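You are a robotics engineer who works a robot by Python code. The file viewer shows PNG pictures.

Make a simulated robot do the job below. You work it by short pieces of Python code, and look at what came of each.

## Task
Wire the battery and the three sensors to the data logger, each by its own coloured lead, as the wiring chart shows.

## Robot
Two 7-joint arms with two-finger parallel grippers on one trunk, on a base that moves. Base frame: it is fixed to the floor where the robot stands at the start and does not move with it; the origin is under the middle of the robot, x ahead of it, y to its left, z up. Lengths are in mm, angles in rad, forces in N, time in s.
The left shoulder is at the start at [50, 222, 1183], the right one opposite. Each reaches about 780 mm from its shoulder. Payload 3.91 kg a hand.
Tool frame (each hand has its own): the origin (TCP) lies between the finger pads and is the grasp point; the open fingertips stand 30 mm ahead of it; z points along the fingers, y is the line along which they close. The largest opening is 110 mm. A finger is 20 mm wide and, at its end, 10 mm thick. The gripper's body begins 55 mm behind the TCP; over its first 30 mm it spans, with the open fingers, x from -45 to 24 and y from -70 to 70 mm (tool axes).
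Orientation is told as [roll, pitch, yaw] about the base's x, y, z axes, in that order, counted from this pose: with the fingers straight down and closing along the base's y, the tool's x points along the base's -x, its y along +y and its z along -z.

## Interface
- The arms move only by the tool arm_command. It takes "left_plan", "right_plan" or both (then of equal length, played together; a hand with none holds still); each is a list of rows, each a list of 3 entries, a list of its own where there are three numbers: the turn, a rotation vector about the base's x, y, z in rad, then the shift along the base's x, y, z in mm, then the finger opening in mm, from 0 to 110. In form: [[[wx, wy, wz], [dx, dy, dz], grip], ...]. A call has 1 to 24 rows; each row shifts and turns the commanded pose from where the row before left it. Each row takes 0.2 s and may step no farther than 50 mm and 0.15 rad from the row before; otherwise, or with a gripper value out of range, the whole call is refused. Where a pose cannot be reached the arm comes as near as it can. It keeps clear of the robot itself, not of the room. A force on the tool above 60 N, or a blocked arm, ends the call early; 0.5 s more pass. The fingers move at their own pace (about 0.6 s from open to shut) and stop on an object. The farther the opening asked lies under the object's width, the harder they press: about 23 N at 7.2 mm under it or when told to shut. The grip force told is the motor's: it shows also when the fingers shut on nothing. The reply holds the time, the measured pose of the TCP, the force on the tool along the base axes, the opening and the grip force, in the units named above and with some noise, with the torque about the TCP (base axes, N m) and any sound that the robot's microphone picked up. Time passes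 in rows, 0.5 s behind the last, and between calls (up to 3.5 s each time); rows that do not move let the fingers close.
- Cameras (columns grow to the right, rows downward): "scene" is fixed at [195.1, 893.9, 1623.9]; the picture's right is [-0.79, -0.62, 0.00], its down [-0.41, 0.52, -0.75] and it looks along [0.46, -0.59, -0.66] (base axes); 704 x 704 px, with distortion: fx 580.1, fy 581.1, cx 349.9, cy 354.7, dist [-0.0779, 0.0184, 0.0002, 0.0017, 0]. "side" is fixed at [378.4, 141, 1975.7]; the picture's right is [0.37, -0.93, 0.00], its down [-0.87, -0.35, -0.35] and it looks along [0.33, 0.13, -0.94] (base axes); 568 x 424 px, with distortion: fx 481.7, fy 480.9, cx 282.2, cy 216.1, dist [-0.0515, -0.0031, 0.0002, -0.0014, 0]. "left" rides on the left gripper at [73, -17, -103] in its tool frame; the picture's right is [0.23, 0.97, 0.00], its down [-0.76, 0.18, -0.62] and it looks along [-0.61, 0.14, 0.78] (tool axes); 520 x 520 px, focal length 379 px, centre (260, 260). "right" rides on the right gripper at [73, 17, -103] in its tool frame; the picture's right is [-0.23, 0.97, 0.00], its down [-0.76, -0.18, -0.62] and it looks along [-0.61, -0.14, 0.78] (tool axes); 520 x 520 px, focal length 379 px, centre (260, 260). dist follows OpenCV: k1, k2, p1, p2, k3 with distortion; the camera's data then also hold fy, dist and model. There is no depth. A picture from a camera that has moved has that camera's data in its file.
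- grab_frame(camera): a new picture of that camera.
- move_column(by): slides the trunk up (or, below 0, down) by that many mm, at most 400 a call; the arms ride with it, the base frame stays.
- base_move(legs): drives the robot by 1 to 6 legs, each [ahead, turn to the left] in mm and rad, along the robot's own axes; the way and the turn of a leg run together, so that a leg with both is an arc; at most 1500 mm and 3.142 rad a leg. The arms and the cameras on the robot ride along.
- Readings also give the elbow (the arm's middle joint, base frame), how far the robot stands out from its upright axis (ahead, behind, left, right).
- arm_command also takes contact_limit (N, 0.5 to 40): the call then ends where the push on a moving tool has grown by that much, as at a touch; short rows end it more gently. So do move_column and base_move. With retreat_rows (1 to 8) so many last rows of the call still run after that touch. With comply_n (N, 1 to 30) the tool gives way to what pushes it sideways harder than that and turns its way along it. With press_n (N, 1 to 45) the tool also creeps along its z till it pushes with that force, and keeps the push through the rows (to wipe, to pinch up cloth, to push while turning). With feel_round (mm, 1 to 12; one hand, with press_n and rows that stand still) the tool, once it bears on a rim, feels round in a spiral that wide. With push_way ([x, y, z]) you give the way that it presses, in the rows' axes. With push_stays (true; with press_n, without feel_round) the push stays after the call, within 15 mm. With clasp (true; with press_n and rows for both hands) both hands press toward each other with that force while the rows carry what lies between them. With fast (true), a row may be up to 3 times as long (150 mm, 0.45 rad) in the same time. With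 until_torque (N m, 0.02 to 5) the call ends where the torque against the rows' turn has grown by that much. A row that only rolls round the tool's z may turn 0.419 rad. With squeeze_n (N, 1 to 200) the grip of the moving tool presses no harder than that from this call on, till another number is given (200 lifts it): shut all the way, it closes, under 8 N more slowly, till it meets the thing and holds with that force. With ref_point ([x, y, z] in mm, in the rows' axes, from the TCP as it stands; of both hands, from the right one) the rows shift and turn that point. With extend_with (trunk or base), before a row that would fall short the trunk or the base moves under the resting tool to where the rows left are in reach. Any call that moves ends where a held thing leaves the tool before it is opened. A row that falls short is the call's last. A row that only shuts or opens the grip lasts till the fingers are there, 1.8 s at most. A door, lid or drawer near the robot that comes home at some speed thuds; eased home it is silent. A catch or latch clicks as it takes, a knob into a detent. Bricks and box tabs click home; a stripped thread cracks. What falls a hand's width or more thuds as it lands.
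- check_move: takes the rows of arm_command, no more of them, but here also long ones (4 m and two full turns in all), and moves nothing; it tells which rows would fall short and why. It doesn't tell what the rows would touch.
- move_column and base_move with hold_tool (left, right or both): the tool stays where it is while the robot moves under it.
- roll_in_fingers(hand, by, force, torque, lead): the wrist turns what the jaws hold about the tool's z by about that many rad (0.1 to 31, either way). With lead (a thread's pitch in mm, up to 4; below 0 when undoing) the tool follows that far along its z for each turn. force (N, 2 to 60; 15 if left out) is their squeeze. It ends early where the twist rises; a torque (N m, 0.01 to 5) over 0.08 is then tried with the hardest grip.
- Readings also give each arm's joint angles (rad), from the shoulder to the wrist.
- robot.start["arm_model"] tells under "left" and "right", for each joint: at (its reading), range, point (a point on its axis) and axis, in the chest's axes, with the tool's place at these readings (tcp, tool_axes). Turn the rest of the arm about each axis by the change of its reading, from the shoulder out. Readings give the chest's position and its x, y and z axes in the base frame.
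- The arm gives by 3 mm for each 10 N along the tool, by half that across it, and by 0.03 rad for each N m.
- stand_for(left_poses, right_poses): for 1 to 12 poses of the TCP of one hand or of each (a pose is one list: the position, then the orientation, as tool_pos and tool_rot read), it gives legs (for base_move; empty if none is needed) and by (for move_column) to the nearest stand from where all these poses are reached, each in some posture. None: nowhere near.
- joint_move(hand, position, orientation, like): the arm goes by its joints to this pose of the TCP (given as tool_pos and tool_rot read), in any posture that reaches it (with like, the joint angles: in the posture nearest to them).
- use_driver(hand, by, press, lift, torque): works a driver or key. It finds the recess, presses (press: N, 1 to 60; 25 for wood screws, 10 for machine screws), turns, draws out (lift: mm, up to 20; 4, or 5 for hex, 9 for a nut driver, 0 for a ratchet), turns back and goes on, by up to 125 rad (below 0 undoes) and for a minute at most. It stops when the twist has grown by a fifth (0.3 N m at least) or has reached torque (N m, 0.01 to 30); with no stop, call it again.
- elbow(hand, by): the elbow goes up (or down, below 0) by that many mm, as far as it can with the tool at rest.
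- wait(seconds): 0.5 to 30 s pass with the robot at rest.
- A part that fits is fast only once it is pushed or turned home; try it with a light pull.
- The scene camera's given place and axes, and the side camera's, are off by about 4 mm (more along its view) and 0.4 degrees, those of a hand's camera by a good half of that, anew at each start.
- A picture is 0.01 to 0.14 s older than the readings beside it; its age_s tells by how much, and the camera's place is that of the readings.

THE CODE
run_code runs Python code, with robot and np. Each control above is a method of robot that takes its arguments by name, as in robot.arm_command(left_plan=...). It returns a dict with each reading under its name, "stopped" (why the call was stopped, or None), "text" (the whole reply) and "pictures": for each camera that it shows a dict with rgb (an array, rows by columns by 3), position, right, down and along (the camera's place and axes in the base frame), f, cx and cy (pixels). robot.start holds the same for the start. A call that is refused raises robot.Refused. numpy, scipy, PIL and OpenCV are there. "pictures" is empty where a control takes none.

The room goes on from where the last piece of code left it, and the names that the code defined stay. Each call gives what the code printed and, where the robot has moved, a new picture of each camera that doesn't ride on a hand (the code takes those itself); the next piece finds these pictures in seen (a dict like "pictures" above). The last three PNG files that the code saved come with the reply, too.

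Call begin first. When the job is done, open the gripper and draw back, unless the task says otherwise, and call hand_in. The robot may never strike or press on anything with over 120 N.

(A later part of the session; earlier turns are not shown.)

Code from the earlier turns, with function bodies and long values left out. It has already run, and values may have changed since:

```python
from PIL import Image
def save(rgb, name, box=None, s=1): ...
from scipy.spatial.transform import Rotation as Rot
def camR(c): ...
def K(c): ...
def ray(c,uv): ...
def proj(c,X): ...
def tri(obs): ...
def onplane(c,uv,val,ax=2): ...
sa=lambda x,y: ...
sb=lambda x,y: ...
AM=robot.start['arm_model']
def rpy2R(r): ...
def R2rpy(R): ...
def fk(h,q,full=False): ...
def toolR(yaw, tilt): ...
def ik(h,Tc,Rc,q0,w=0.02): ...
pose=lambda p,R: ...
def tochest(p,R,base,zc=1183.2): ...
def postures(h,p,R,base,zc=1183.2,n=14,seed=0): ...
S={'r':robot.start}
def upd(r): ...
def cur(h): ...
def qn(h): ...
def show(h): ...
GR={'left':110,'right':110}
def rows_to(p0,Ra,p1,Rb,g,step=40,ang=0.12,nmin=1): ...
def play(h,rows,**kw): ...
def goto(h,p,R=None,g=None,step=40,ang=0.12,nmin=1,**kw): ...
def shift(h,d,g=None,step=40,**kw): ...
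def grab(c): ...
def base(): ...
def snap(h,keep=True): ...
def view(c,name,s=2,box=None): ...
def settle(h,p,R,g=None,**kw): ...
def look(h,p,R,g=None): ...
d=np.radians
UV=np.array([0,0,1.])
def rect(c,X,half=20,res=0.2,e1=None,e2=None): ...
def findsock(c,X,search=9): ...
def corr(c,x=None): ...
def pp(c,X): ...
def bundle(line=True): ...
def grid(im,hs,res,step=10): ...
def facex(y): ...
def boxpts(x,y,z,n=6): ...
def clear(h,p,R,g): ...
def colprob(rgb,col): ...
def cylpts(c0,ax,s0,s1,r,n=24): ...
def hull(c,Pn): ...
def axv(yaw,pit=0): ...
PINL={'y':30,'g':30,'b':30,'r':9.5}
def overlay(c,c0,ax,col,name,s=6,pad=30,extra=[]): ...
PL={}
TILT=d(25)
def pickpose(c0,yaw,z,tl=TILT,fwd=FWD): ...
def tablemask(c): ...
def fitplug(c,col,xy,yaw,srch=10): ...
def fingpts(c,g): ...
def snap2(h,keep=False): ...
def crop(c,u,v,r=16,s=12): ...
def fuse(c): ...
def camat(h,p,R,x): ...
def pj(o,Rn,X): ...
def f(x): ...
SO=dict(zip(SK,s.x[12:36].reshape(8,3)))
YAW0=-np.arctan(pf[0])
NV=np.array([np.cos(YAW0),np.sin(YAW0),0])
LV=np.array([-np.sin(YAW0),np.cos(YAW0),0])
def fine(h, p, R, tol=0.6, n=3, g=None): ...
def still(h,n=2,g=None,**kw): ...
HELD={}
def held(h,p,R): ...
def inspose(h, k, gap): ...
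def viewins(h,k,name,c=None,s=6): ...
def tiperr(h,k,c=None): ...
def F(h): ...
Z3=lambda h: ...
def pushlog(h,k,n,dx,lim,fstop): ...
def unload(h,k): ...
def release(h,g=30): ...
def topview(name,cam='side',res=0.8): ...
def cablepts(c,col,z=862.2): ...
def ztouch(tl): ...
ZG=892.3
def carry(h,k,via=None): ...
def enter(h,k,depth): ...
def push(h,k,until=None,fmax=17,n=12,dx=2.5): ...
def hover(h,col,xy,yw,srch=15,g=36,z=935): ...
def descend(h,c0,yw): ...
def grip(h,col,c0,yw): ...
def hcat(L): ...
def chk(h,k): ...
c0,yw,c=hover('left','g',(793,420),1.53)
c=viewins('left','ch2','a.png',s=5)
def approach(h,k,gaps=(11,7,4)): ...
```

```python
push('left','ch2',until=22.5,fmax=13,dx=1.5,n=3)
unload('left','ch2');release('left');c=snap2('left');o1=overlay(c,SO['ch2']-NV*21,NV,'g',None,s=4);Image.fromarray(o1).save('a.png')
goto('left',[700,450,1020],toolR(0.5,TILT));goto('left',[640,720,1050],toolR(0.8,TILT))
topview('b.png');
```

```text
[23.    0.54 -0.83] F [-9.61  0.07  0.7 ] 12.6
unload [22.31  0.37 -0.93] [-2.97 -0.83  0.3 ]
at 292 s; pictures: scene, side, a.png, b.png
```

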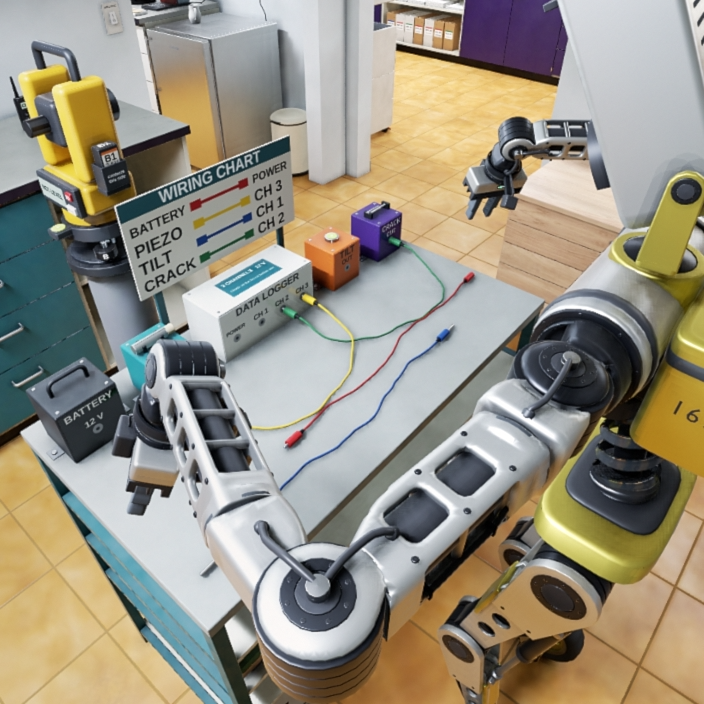

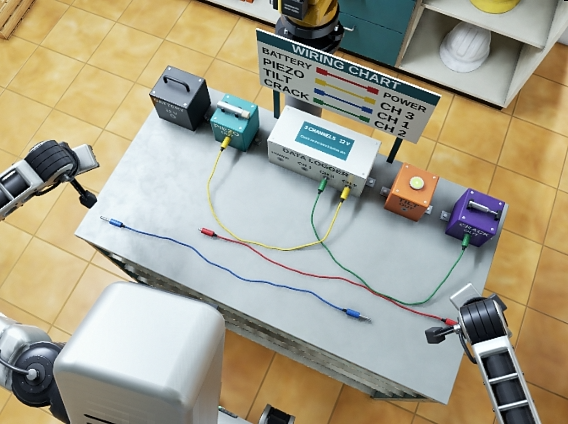

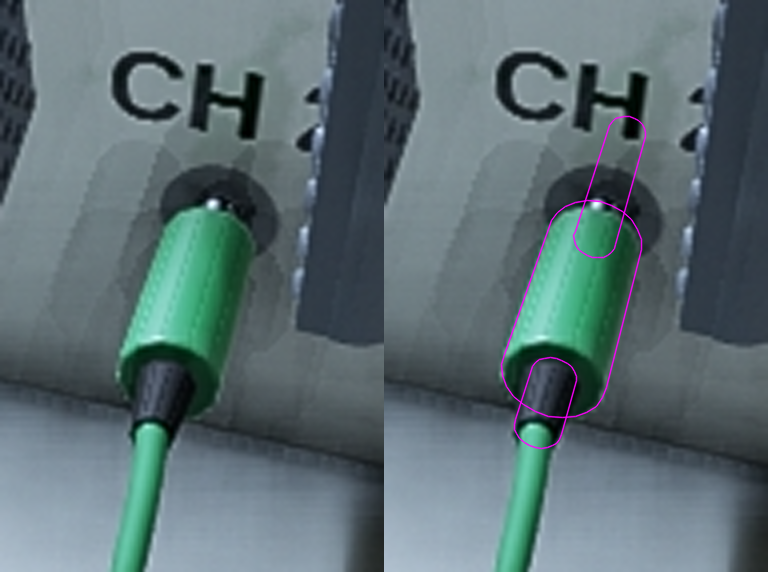

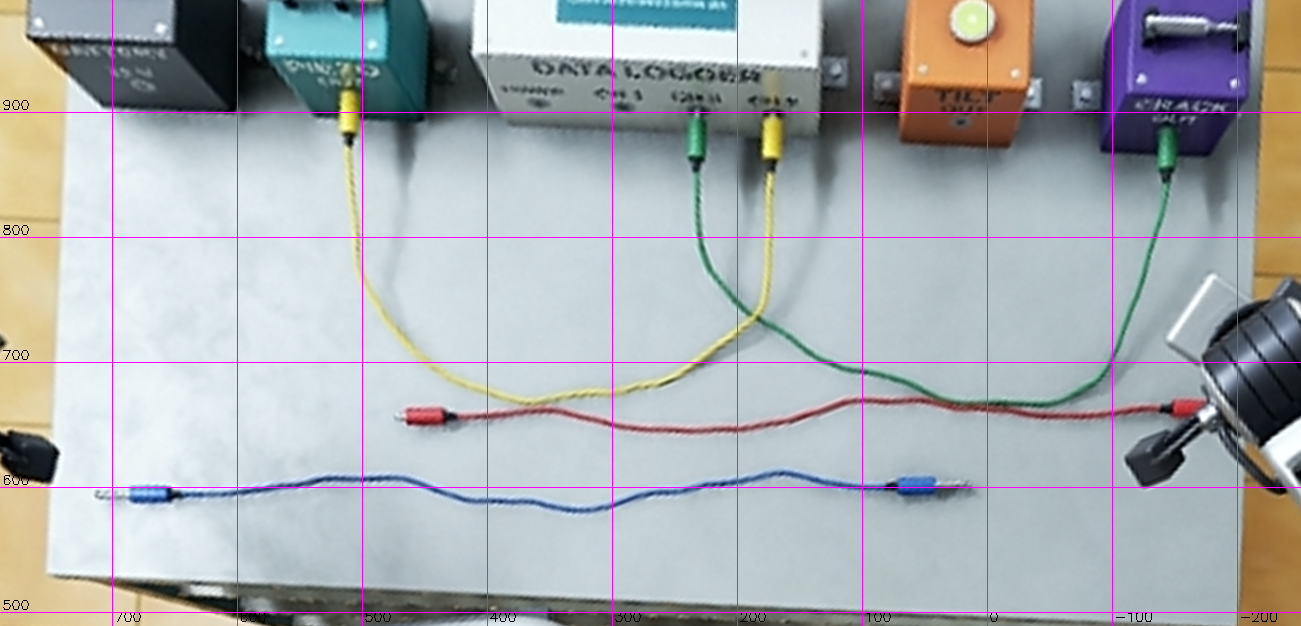

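```python
p,R=pickpose(np.array([656,450,0.]),1.57,ZG);print(ik('left',*tochest(p,R,*base()),qn('left'),w=1),ik('left',*tochest(p+[0,0,90],R,*base()),qn('left'),w=1))
c=look('left',[600,450,975],toolR(0.0,d(10)),36);c=snap2('left');c0,yw=fitplug(c,'r',(656,450),1.57,15);print(c0,yw)
im,U,V=rect(c,c0,(40,20),0.08,-axv(yw),np.cross(UV,axv(yw)));Image.fromarray(grid(im,(40,20),.08,5)).save('b.png')
c0,yw,c=hover('left','r',c0,yw);PL['rL']=(c0,yw);overlay(c,c0,axv(yw),'r','a.png',s=4,pad=50);show('left')
```

```text
(array([ 1.25,  0.57, -1.67,  1.65, -2.03,  1.73, -0.39]), np.float64(0.011423437863650725)) (array([ 1.46,  0.61, -1.66,  1.77, -1.84,  1.85, -0.37]), np.float64(0.011663620358077172))
[658.33 448.45 867.  ] 1.5743169890272912
plug [658.37 449.16 867.  ] 1.582 {'fing': (198.2, 0.9), 'body': (159.4, 72.0), 'cam': (187.6, 66.5)} ik (array([ 1.36,  0.54, -1.82,  1.63, -1.93,  1.64, -0.35]), np.float64(0.0007389649028886934))
left t 300.2 pos [655.8, 435.8, 935.0] rot [0.004, -0.433, 1.569] F [0.4, -0.5, -0.7] M [-0.02, 0.04, 0.05] open 35.8 gf 0.0 
   q [1.438, 0.576, -1.782, 1.714, -1.874, 1.716, -0.349] el [538.4, 605.0, 1185.1]
at 300 s; pictures: scene, side, b.png, a.png
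```

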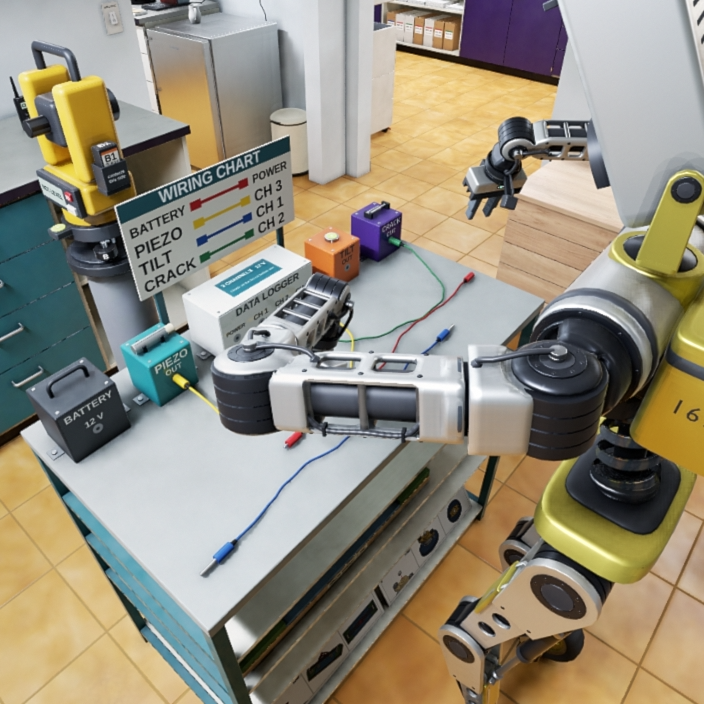

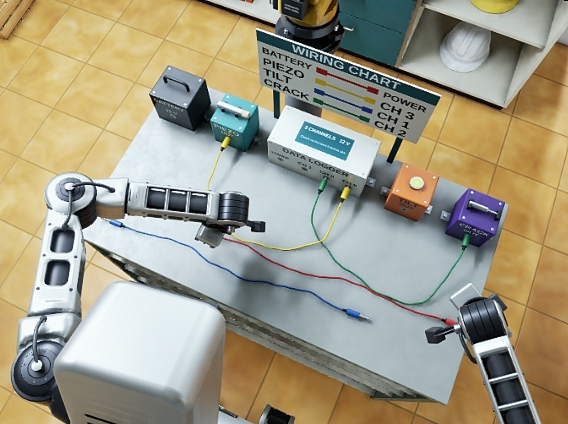

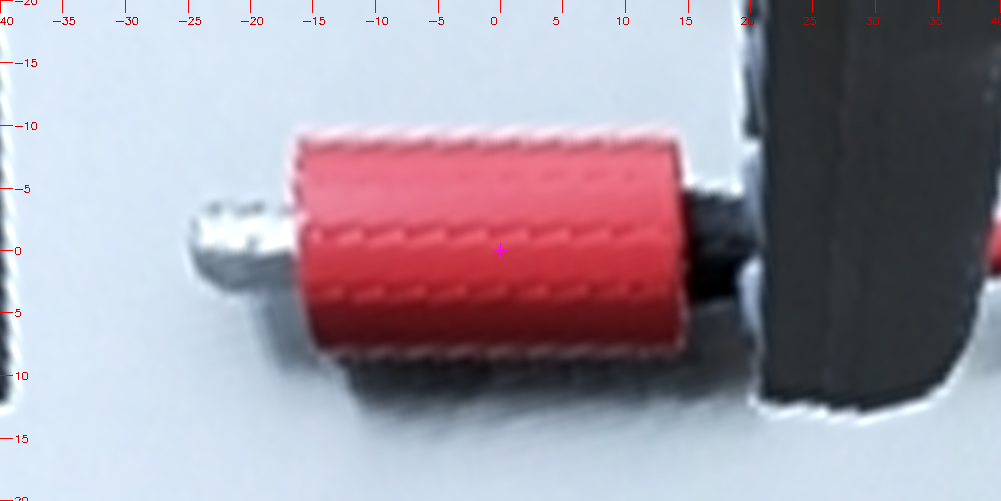

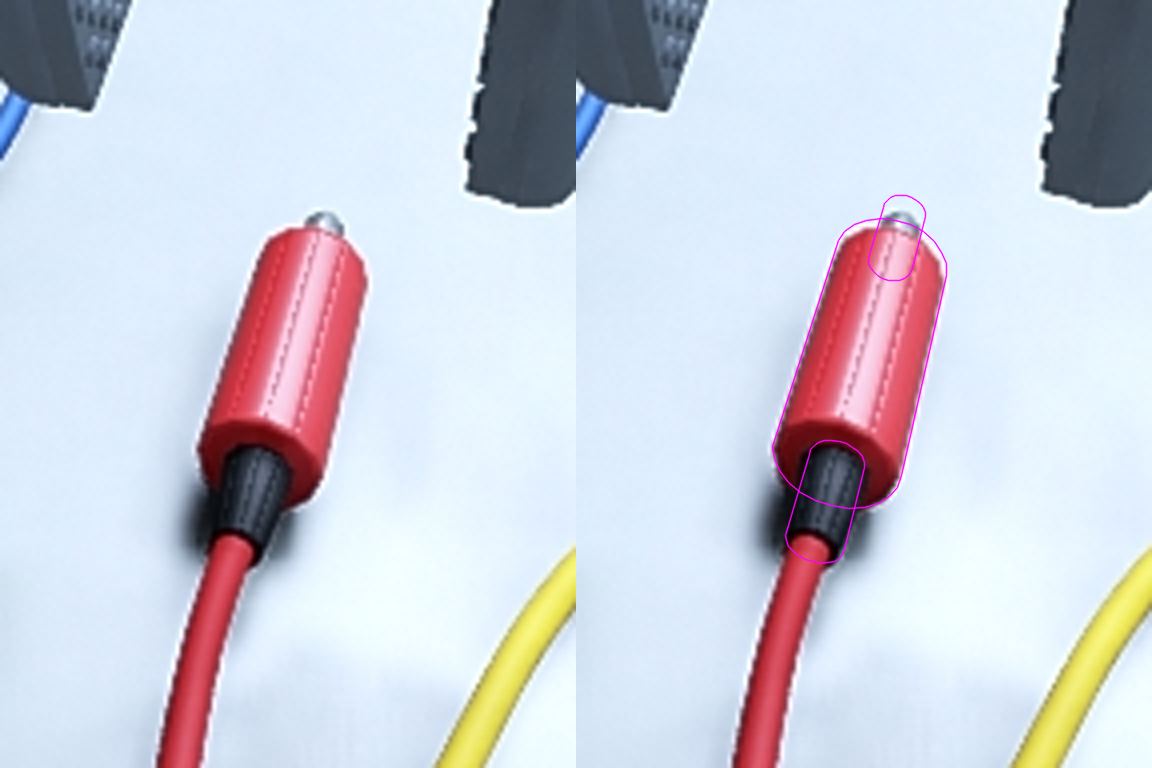

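```python
if descend('left',*PL['rL']):
    o=grip('left','r',*PL['rL']);Image.fromarray(o).save('a.png')
    p,R=cur('left');goto('left',[650,500,915],R,step=10,contact_limit=6)
    if not S['r']['stopped']: goto('left',[660,780,915],toolR(1.45,TILT),step=10,contact_limit=6)
    show('left')
topview('b.png');
```

```text
STOPPED: stopped in row 11 (left hand): the force on the tool changed by as much as was asked; the commanded pose now lies on the row's line, as far along as the tool got
touch z 891.6017194963651
before grip: plug in tool [-1.84 -0.9  29.58] yaw diff -0.0 z 893.0802684681253 [ 0.19  0.31 -0.4 ]
{'c': array([-1.73,  0.  , 29.84]), 'a': array([-0.91,  0.  ,  0.42]), 'col': 'r'} 13.0 [-0.02  0.5  -0.2 ] [657.9  435.43 893.55]
left t 326.4 pos [659.2, 780.3, 913.0] rot [-0.002, -0.432, 1.452] F [0.9, 0.1, -0.6] M [-0.02, 0.0, 0.0] open 13.0 gf 23.5 
   q [1.412, 1.283, -1.847, 1.494, -2.04, 1.239, -1.257] el [391.1, 751.3, 1206.8]
at 326 s; pictures: scene, side, a.png, b.png
```

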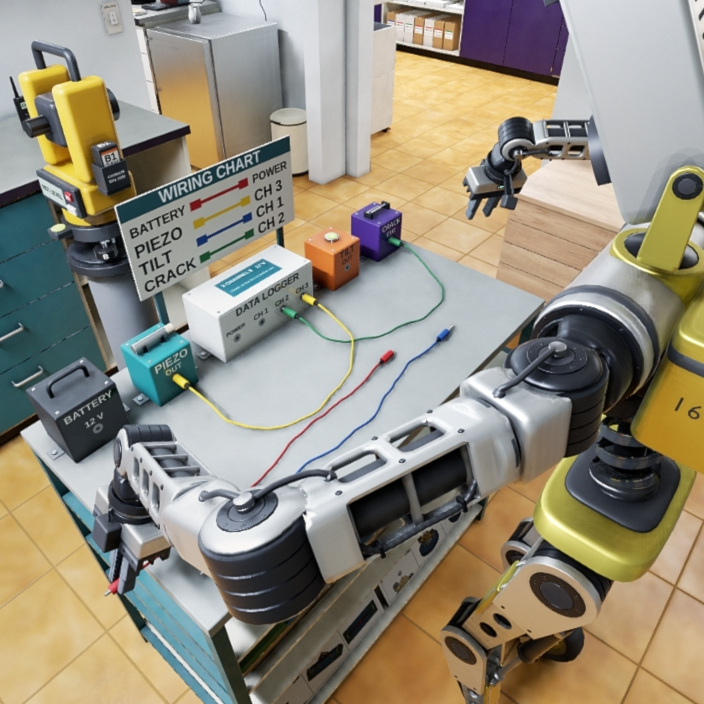

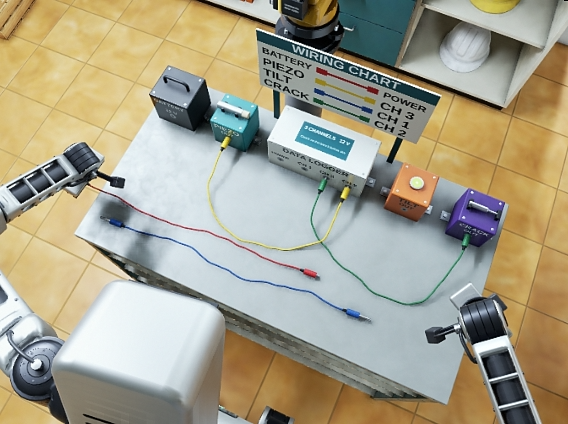

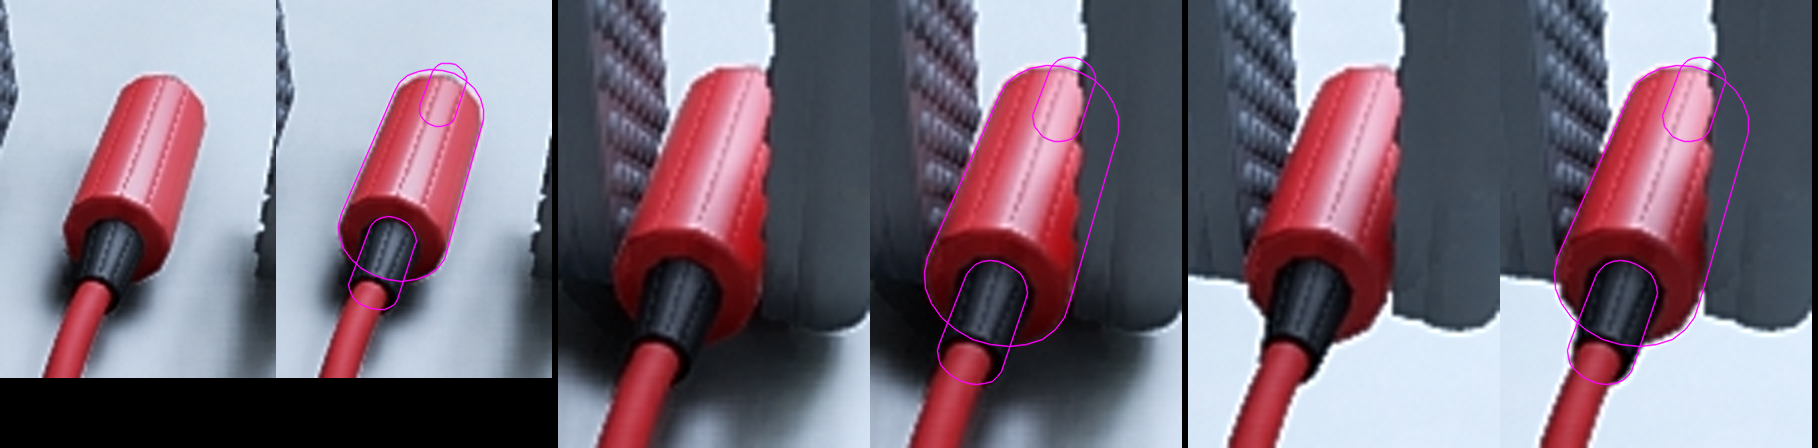

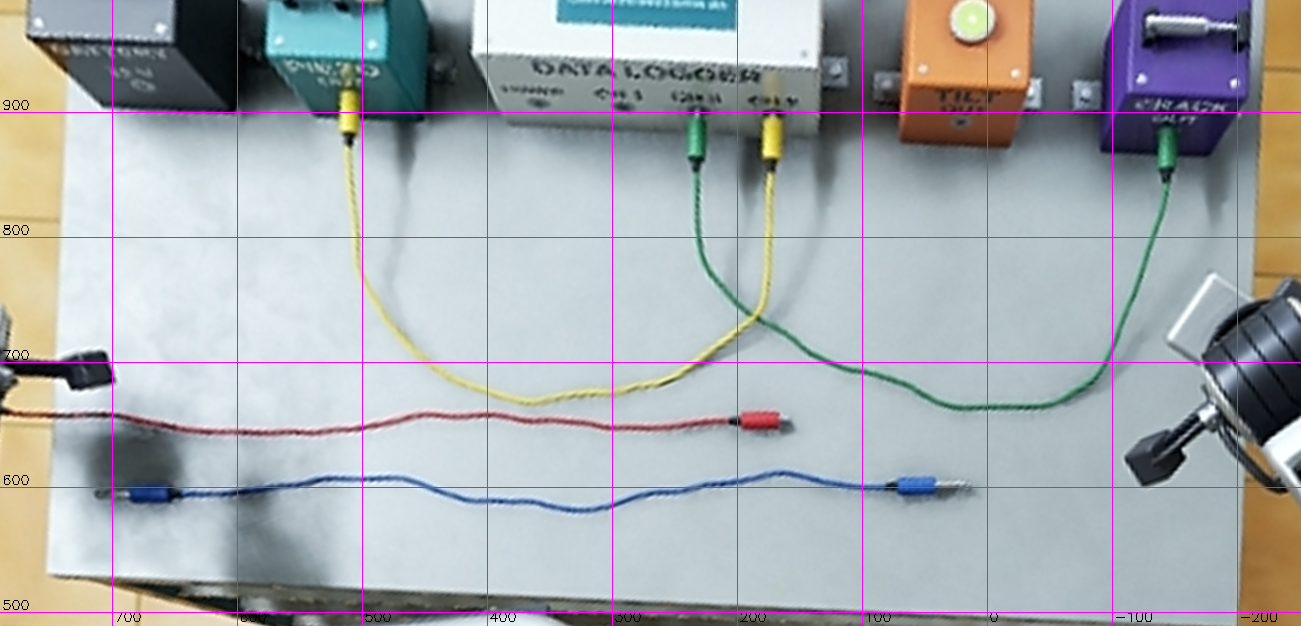

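```python
chk('left','bat')
p,R=inspose('left','bat',-18);Bs,zc=base()
for z in (zc,zc-50,zc-100):
    print(z,[(round(m,2),q,el) for m,q,el in postures('left',p,R,Bs,z,n=12)[:3]])
```

```text
11 left hand would fall short: row 11 (row 11: joint 7 at its end (1 is at the shoulder); short by 17.0 mm and 0.087 rad; another posture of the arm reaches the last pose; with extend_with the robot looks for a place from which the rows are in reach)
(array([ 1.41,  0.75, -1.78,  0.83, -1.57,  0.79, -2.95]), np.float64(19.632497173767977))
1228.1 [(np.float64(0.59), array([ 1.15,  0.63, -0.98,  0.62,  1.16, -1.05, -0.11]), array([282.52, 385.14, -91.32])), (np.float64(0.49), array([ 1.45,  0.09,  1.96,  0.62, -1.47, -0.95, -0.86]), array([341.78, 267.97, -41.59])), (np.float64(0.08), array([ 1.58,  0.58, -2.44,  0.62, -0.7 ,  0.69,  2.92]), array([305.53, 375.53, -12.36]))]
1178.1 [(np.float64(0.7), array([ 1.2 ,  0.68, -0.94,  0.73,  1.11, -1.17, -0.06]), array([278.88, 397.5 , -76.44])), (np.float64(0.46), array([ 1.59,  0.05,  2.01,  0.73, -1.57, -0.99, -0.89]), array([346.25, 256.53,  -3.57])), (np.float64(0.07), array([ 1.73,  0.17,  2.49,  0.73, -2.11, -0.81, -0.82]), array([339.8 , 285.22,  31.62]))]
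1128.1 [(np.float64(0.73), array([ 1.27,  0.7 , -0.92,  0.78,  1.1 , -1.28, -0.04]), array([280.22, 402.77, -57.87])), (np.float64(0.62), array([ 1.67,  0.75, -1.95,  0.78,  1.85, -0.97, -0.  ]), array([280.62, 410.64,  16.15])), (np.float64(0.44), array([ 1.7 ,  0.04,  2.02,  0.78, -1.65, -1.05, -0.87]), array([345.38, 251.48,  29.19]))]
at 326 s; pictures: scene, side
```

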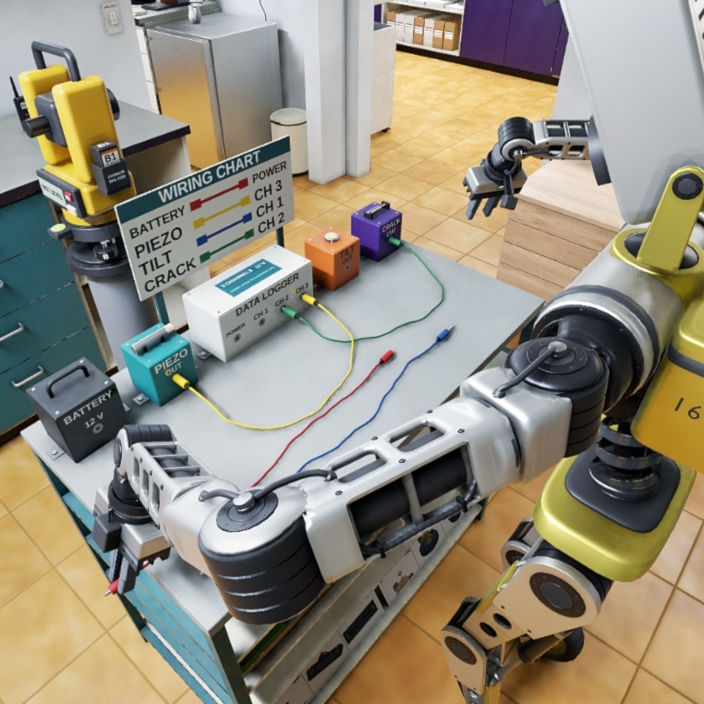

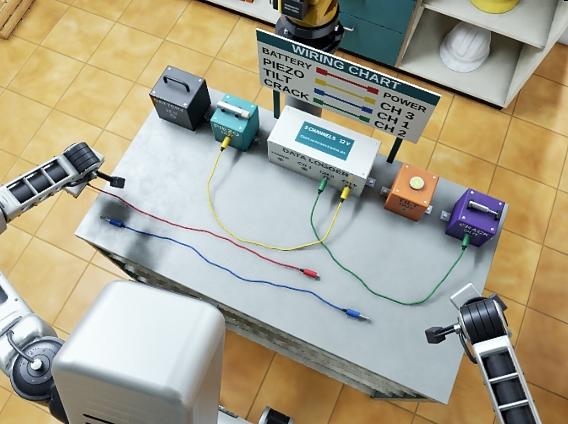

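```python
ROLL={'left':0.0,'right':0.0}
def inspose(h,k,gap):
    H=HELD[h];tl=np.arctan2(H['a'][2],-H['a'][0]);R=Rot.from_rotvec(NV*ROLL[h]).as_matrix()@toolR(YAW0,tl)
    tip=H['c']+H['a']*(15+PINL[H['col']])
    return SO[k]-NV*gap-R@tip,R
for rl in (-0.45,-0.3,-0.15,0.15,0.3,0.45):
    ROLL['left']=rl;p,R=inspose('left','bat',-18)
    print(rl,ik('left',*tochest(p,R,*base()),np.array([1.4,.75,-1.7,.9,-1.7,.9,-2.7]),w=1),clear('left',*inspose('left','bat',-10),13))
```

```text
-0.45 (array([ 1.14,  0.85, -1.2 ,  0.88, -1.57,  0.89, -2.95]), np.float64(61.96028290880787)) {'fing': (6.9, 32.6), 'body': (17.2, 73.8), 'cam': (111.5, 97.0)}
-0.3 (array([ 1.24,  0.84, -1.41,  0.88, -1.57,  0.84, -2.95]), np.float64(47.97973490230198)) {'fing': (6.9, 34.7), 'body': (20.6, 87.1), 'cam': (111.8, 101.0)}
-0.15 (array([ 1.34,  0.81, -1.61,  0.87, -1.57,  0.81, -2.95]), np.float64(33.56256526019226)) {'fing': (6.9, 37.1), 'body': (25.7, 99.6), 'cam': (112.1, 103.8)}
0.15 (array([ 1.47,  0.69, -1.93,  0.79, -1.57,  0.79, -2.95]), np.float64(4.701068061797699)) {'fing': (6.9, 37.1), 'body': (26.3, 99.6), 'cam': (111.7, 98.7)}
0.3 (array([ 1.41,  0.67, -1.81,  0.82, -1.87,  0.88, -2.85]), np.float64(0.0017509553600111416)) {'fing': (6.9, 34.7), 'body': (21.3, 87.1), 'cam': (111.4, 91.0)}
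0.45 (array([ 1.43,  0.63, -1.89,  0.86, -2.03,  0.92, -2.7 ]), np.float64(0.002820152288501493)) {'fing': (6.9, 32.6), 'body': (13.4, 73.8), 'cam': (111.4, 82.2)}
at 326 s; pictures: none, as the robot has not moved
```

```python
ROLL['left']=0.38
goto('left',[730,745,930],toolR(0.9,TILT),step=12,ang=0.07)
goto('left',[795,680,936],toolR(0.3,TILT),step=12,ang=0.07)
chk('left','bat')
carry('left','bat');c=viewins('left','bat','a.png',s=5);view(c,'b.png',1.5)
```

```text
4 every row is in reach
(array([ 1.47,  0.64, -1.94,  0.85, -1.89,  0.88, -2.76]), np.float64(0.010873318345975009))
left t 334.1 pos [847.2, 647.0, 930.4] rot [0.416, -0.404, -0.217] F [0.1, -0.4, -0.1] M [0.02, -0.01, 0.0] open 13.0 gf 22.9 
   q [1.506, 0.791, -1.946, 1.134, -2.028, 0.927, -2.599] el [509.2, 660.7, 1198.6]
tip rel socket: depth -16.1 left -0.2 up 0.7 | axis yaw -0.000 pitch 0.001
at 334 s; pictures: scene, side, a.png, b.png
```

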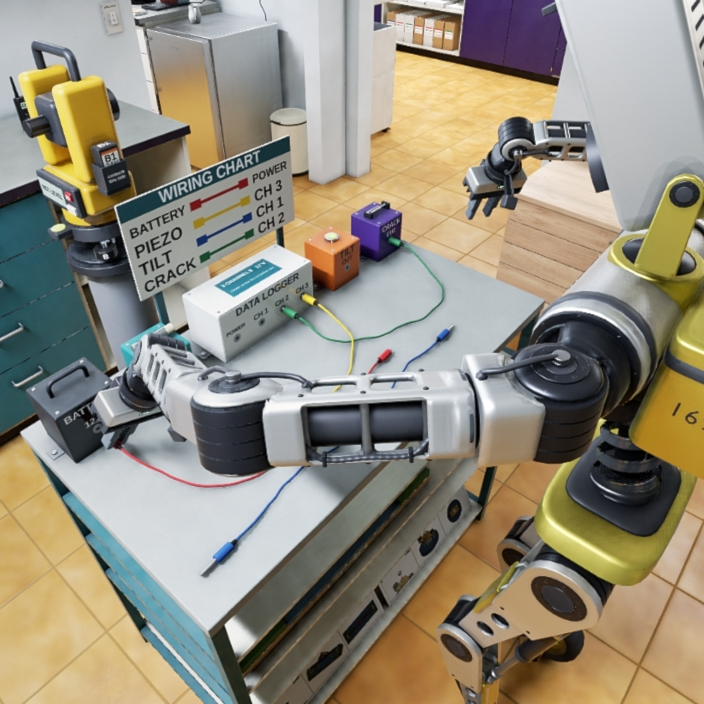

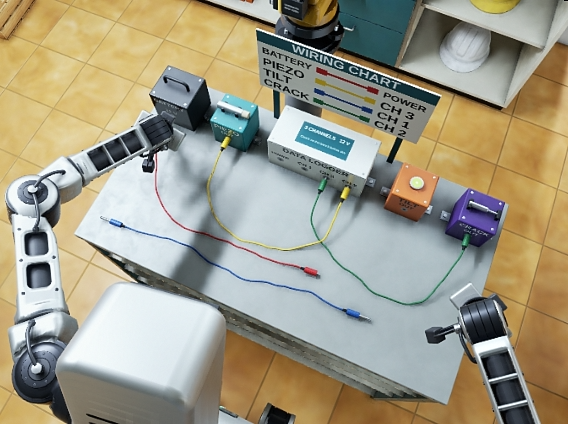

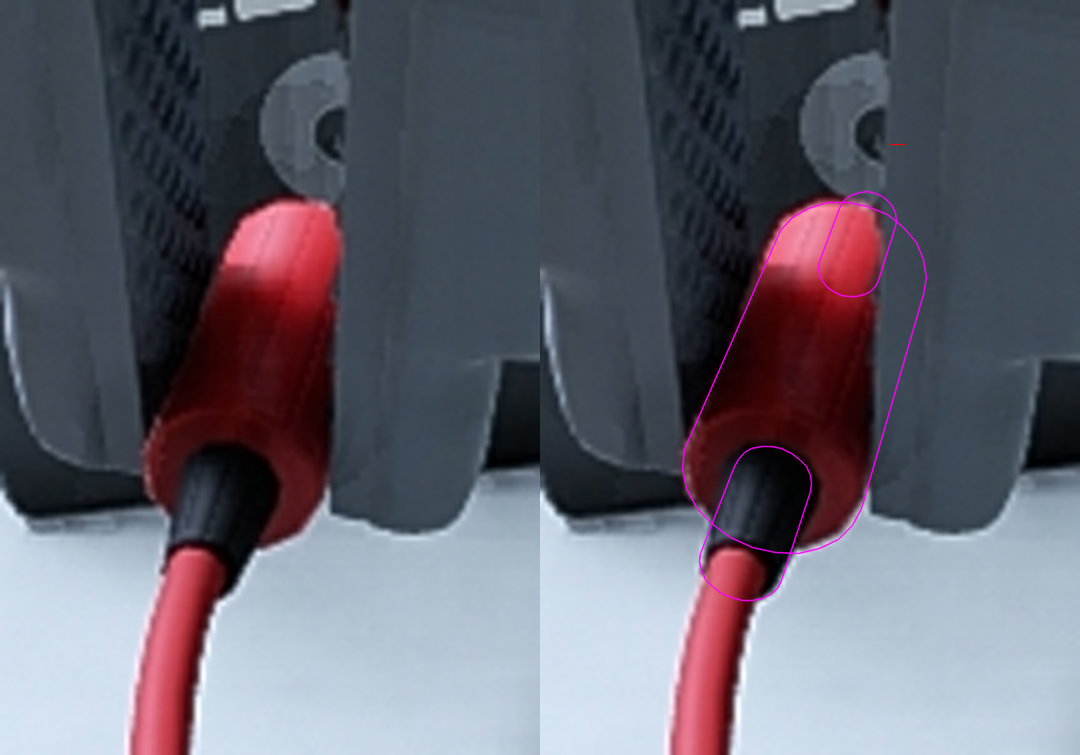

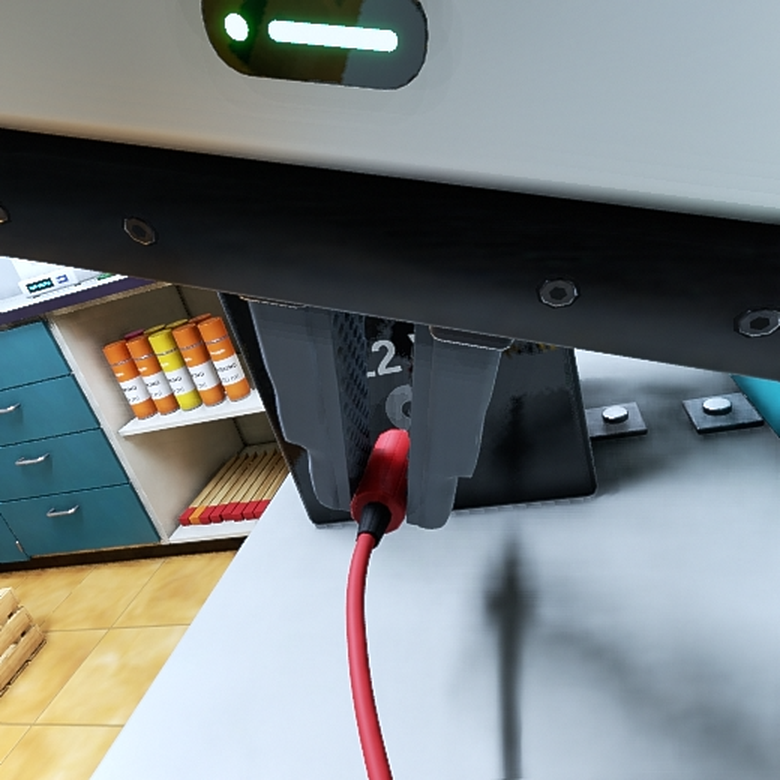

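```python
SO['bat']=SO['bat']+LV*0.4+UV*0.3
approach('left','bat')
enter('left','bat',4);viewins('left','bat','a.png',s=5);show('left')
```

```text
gap 11 [-12.1   -1.15  -0.05]
gap 7 [-6.25  0.3   0.1 ]
gap 4 [-5.08  0.92 -0.39]
entered [ 2.09  0.77 -0.58] [-0.99 -0.24 -1.1 ]
tip rel socket: depth 2.1 left 0.8 up -0.6 | axis yaw 0.001 pitch -0.004
left t 339.1 pos [866.0, 648.0, 928.9] rot [0.415, -0.4, -0.215] F [-1.0, -0.2, -1.1] M [-0.02, 0.08, 0.0] open 13.0 gf 22.8 
   q [1.484, 0.719, -1.923, 0.991, -1.967, 0.911, -2.686] el [519.5, 646.0, 1191.0]
at 339 s; pictures: scene, side, a.png
```

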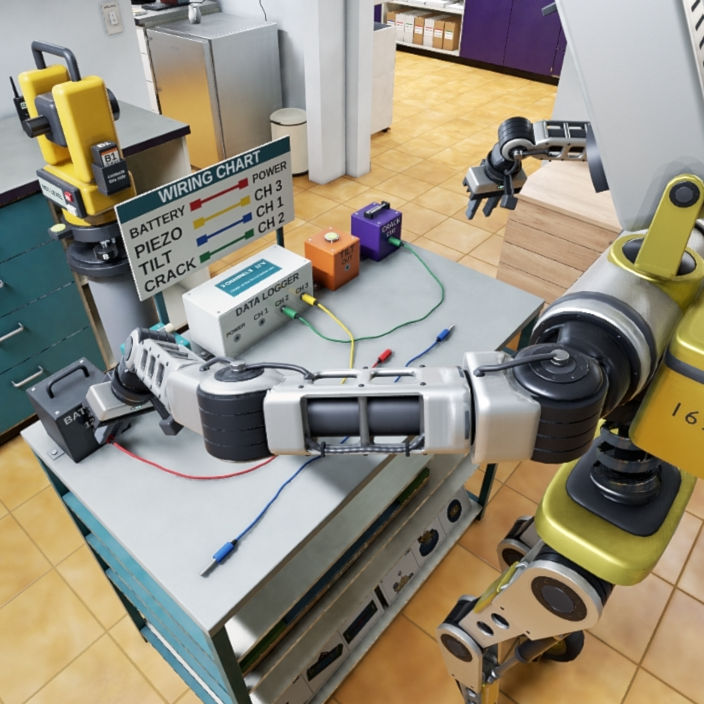

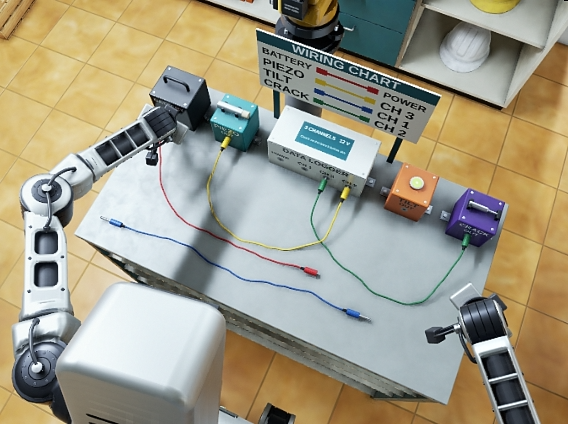

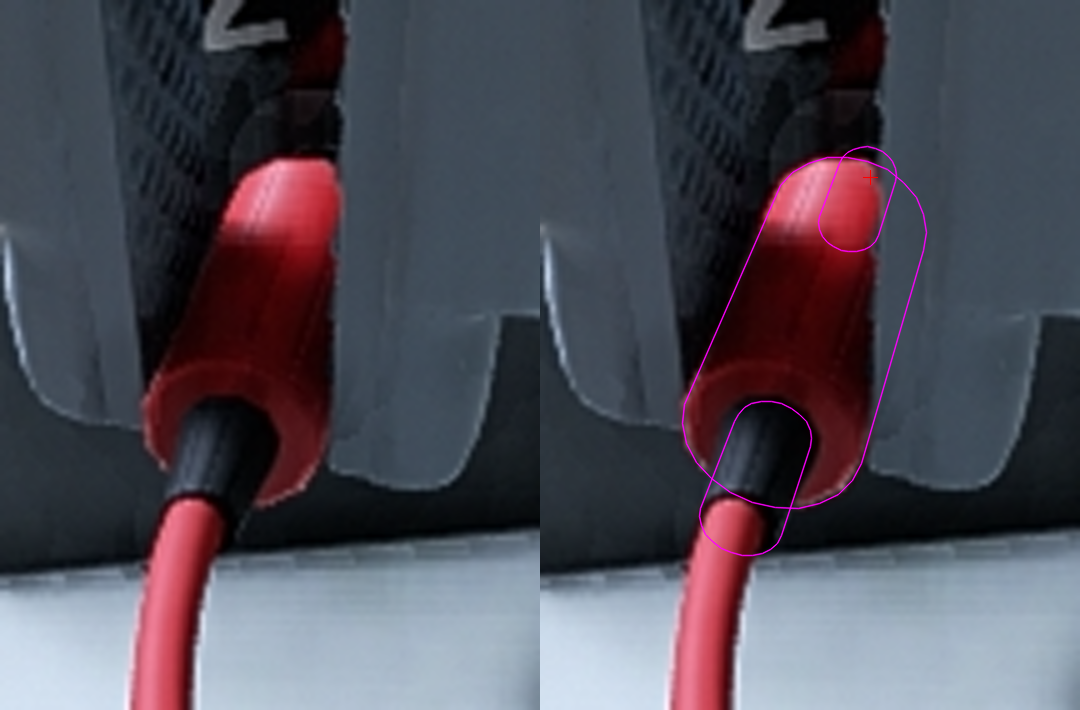

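```python
sn=push('left','bat',fmax=13,dx=2,n=10);print(sn);viewins('left','bat','a.png',s=5);
```

```text
[ 3.97  1.45 -0.59] F [-3.81  0.03 -2.2 ] 13.0
[ 5.88  1.12 -0.78] F [-5.69 -2.66 -0.2 ] 12.7
[ 6.82  1.25 -0.58] F [-7.61 -2.24  0.5 ] 12.7
[ 6.86  0.7  -1.29] F [-10.32  -1.96  -0.2 ] 12.7
  >> heard: snap
[10.68  1.35 -0.69] F [-9.16 -1.01  0.4 ] 12.7
[11.26  0.84 -0.13] F [-9.67 -0.93 -0.6 ] 12.7
[11.22  0.87 -0.16] F [-13.74  -1.71   1.  ] 12.7
True
tip rel socket: depth 11.2 left 0.9 up -0.2 | axis yaw 0.006 pitch -0.013
at 346 s; pictures: scene, side, a.png
```

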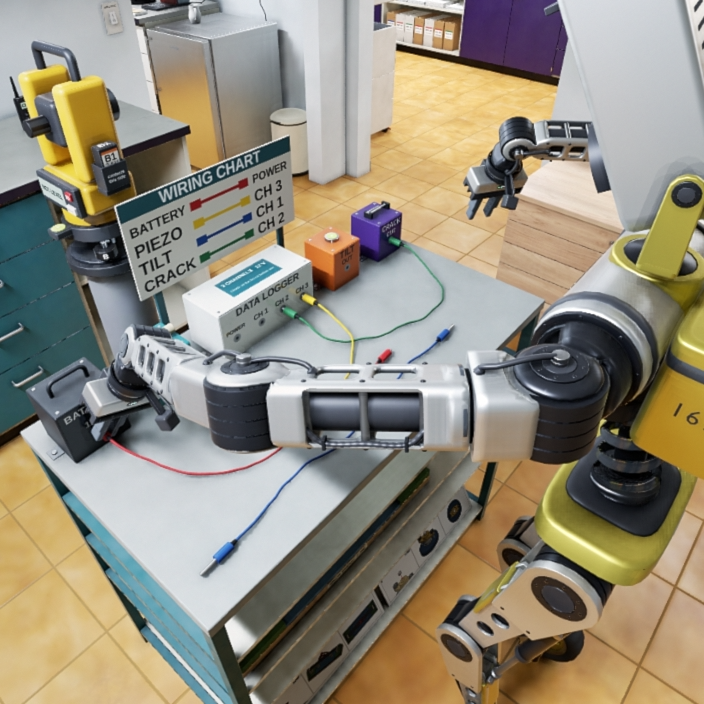

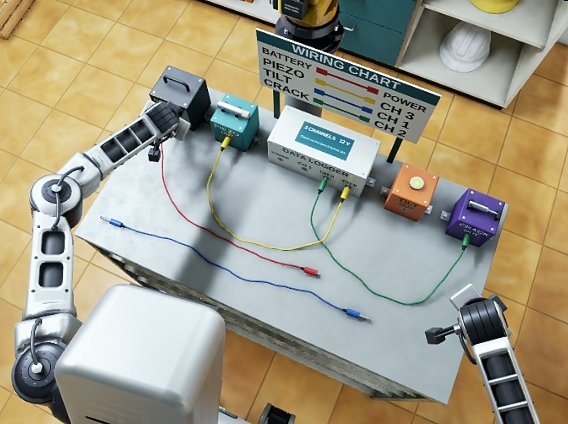

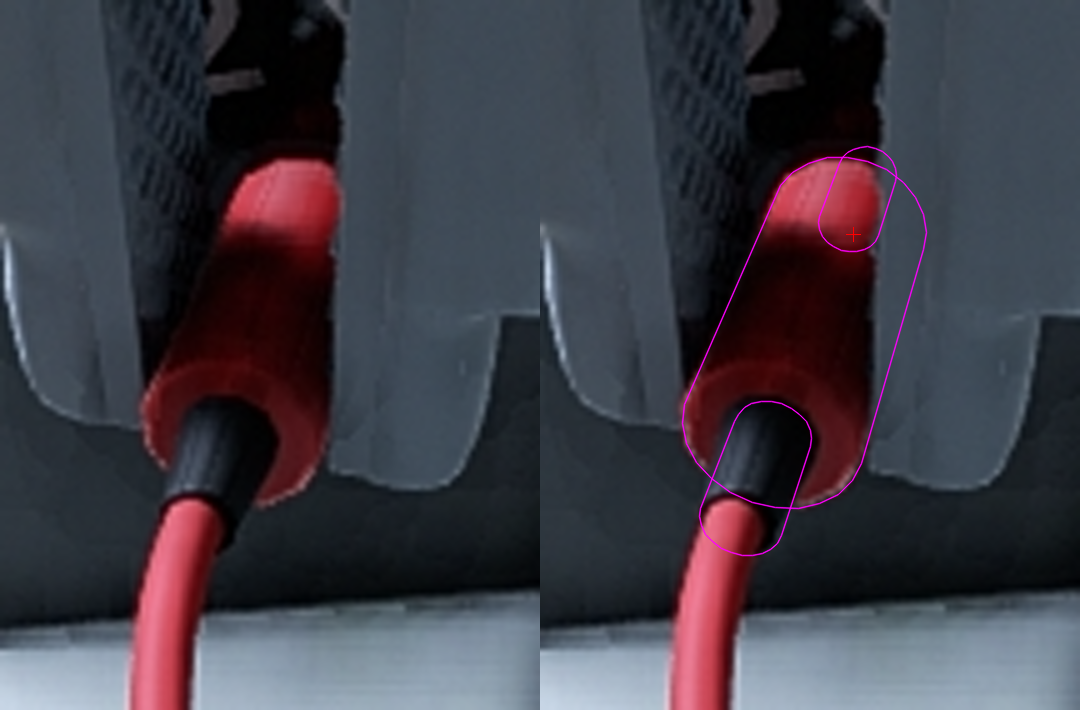

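```python
def release(h,g=30):
    up=Rot.from_rotvec(NV*ROLL[h]).apply(UV)
    still(h,1,g=g);still(h,2)
    shift(h,-NV*12+up*22,step=8);shift(h,-NV*30+up*25,step=15)
unload('left','bat');release('left');ROLL['left']=0
c=snap2('left');o1=overlay(c,SO['bat']-NV*15,NV,'r',None,s=4);Image.fromarray(o1).save('a.png')
goto('left',[700,640,1040],toolR(0.2,TILT));goto('left',[640,720,1050],toolR(0.6,TILT))
topview('b.png');
Bs,zc=base()
pk=pickpose(np.array([658,180,0.]),-1.55,ZG)
pin=(SO['power']+[-20,0,26],toolR(YAW0,TILT))
for m,q,el in postures('left',*pk,Bs,zc,n=16):
    # follow to the insertion
    qq=q.copy();worst=9;em=0
    for t in np.linspace(0,1,8):
        qq,e=ik('left',*tochest(pk[0]*(1-t)+pin[0]*t,toolR(-1.55*(1-t)+YAW0*t,TILT),Bs,zc),qq,w=1);lo,hi=np.array(AM['left']['range']).T;worst=min(worst,np.min(np.minimum(qq-lo,hi-qq)));em=max(em,e)
    print(round(m,2),q,el,'->',qq,round(worst,2),round(em,1))
print('right to power',ik('right',*tochest(*pin,Bs,zc),np.array([1.35,-.1,-1.7,.6,-2,1.1,-2.2]),w=1))
```

```text
unload [11.19  0.79 -0.11] [-5.81  0.14  0.8 ]
unload [11.23  0.91 -0.41] [-2.52  0.49  1.2 ]
0.51 [ 0.69  0.13 -0.86  1.5   0.86 -1.49 -0.6 ] [ 249.32  246.74 -220.51] -> [ 0.95  0.08 -0.58  0.96  0.34 -1.38  0.42] 0.48 0.0
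0.48 [ 0.66  0.11 -0.82  1.5   0.82 -1.53 -0.63] [ 243.41  239.37 -226.39] -> [ 0.94  0.05 -0.52  0.96  0.29 -1.39  0.39] 0.45 0.0
0.34 [ 0.85  0.24 -1.11  1.5  -2.09  1.33  2.66] [ 277.11  275.5  -185.84] -> [ 0.97 -0.01 -0.13  0.76 -2.81  1.31  2.95] 0.05 72.3
0.25 [ 1.06  0.31 -1.4   1.5  -1.89  1.14  2.75] [ 304.35  292.79 -138.85] -> [ 0.97 -0.01 -0.13  0.76 -2.81  1.31  2.95] 0.05 72.3
0.05 [ 1.82 -0.02 -2.52  1.5  -0.58  0.32  2.34] [341.89 204.92  58.83] -> [ 1.39 -0.06 -2.52  0.08 -0.45  1.    2.95] 0.05 68.8
right to power (array([ 1.33, -0.35, -1.57,  0.42, -2.1 ,  0.98, -2.23]), np.float64(41.02717460524263))
at 354 s; pictures: scene, side, a.png, b.png
```

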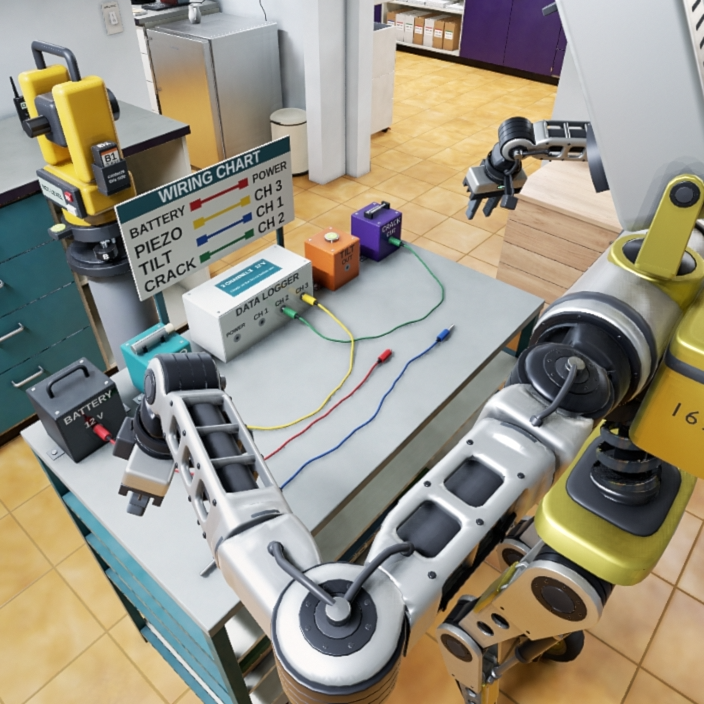

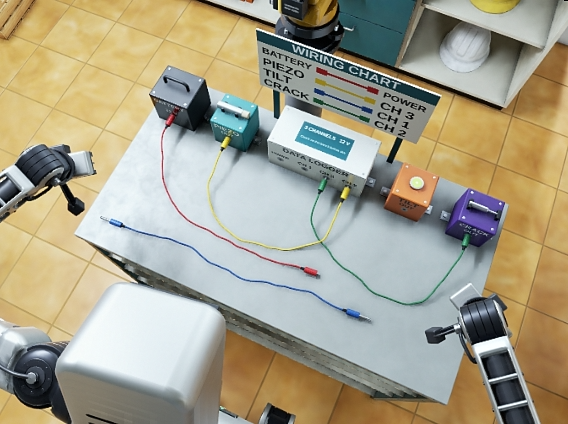

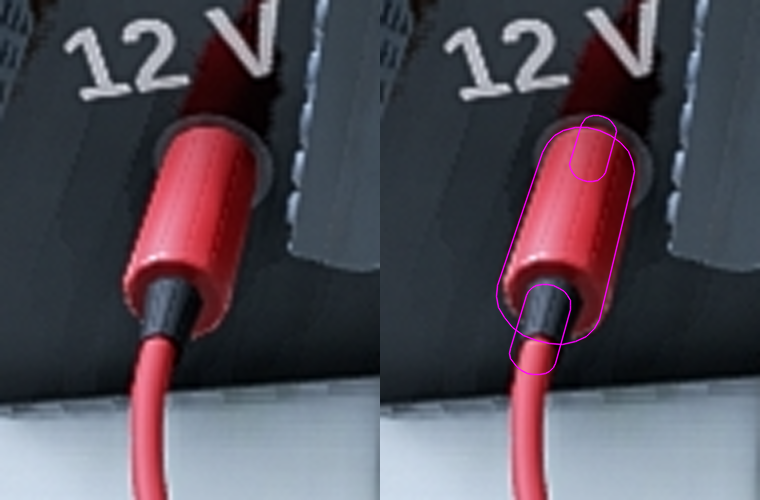

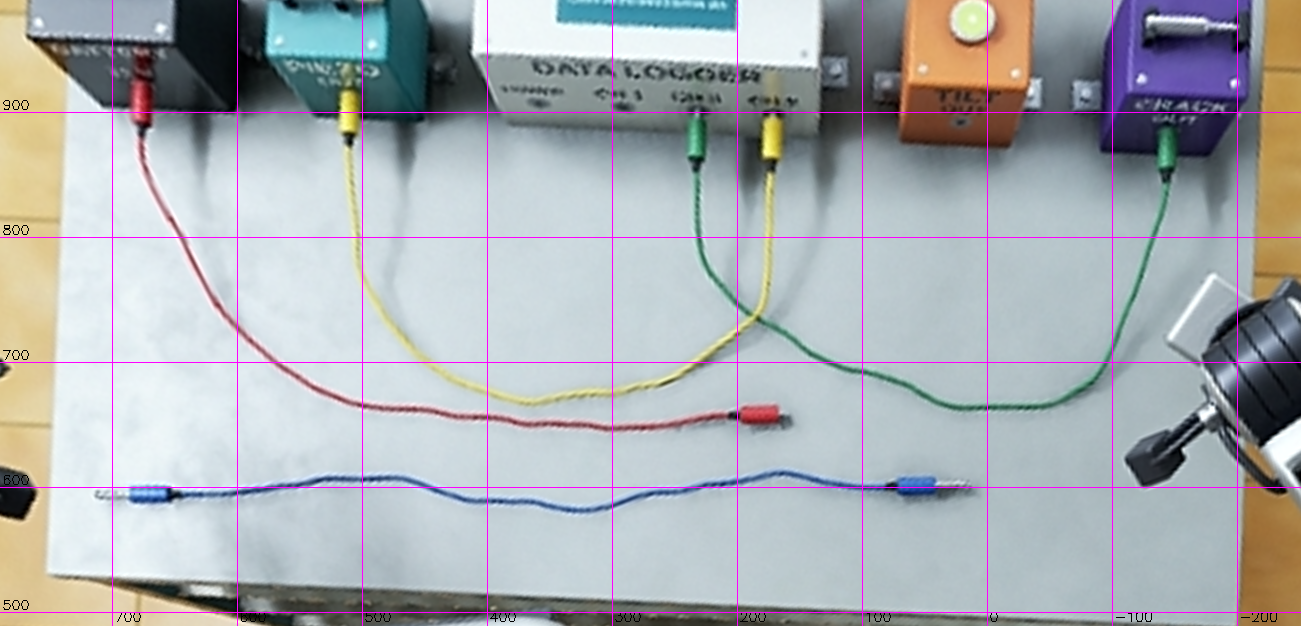

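```python
print(ik('right',*tochest(*pickpose(np.array([775,325,0.]),-0.35,ZG),*base()),np.array([1.35,-.1,-1.7,.9,-2,1.2,-2.]),w=1))
print(ik('right',*tochest(*pickpose(np.array([658,180,0.]),-1.55,985),*base()),np.array([1.35,.2,-1.7,1.5,-2,1.6,-.6]),w=1))
c0,yw,c=hover('right','r',(658,182),-1.55);PL['rR']=(c0,yw);view(c,'b.png',1.5);show('right')
if descend('right',c0,yw):
    o=grip('right','r',c0,yw);Image.fromarray(o).save('a.png')
```

```text
(array([ 1.3 , -0.31, -1.76,  0.73, -2.12,  1.25, -1.63]), np.float64(0.0034654604887818757))
(array([ 1.45,  0.11, -1.62,  1.42, -1.82,  1.9 , -0.33]), np.float64(0.0025040126782521657))
plug [661.22 182.52 867.  ] -1.551 {'fing': (185.5, 0.9), 'body': (150.0, 72.0), 'cam': (187.4, 66.5)} ik (array([ 1.42,  0.03, -1.91,  1.28, -1.77,  1.61, -0.33]), np.float64(0.0007868766328980507))
right t 357.8 pos [660.6, 195.5, 935.2] rot [0.002, -0.435, -1.553] F [-0.1, 0.4, -0.4] M [-0.01, 0.03, -0.03] open 35.6 gf 0.1 
   q [1.492, 0.058, -1.866, 1.347, -1.721, 1.676, -0.312] el [560.0, 20.1, 1195.0]
STOPPED: stopped in row 10 (right hand): the force on the tool changed by as much as was asked; the commanded pose now lies on the row's line, as far along as the tool got
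touch z 891.206968365864
before grip: plug in tool [-0.6   0.04 28.2 ] yaw diff 0.004 z 892.3027469270417 [-0.02  0.4  -0.6 ]
{'c': array([-0.58,  0.  , 28.24]), 'a': array([-0.91,  0.  ,  0.42]), 'col': 'r'} 12.5 [-0.3   0.09  1.3 ] [660.34 195.33 892.4 ]
at 368 s; pictures: scene, side, b.png, a.png
```

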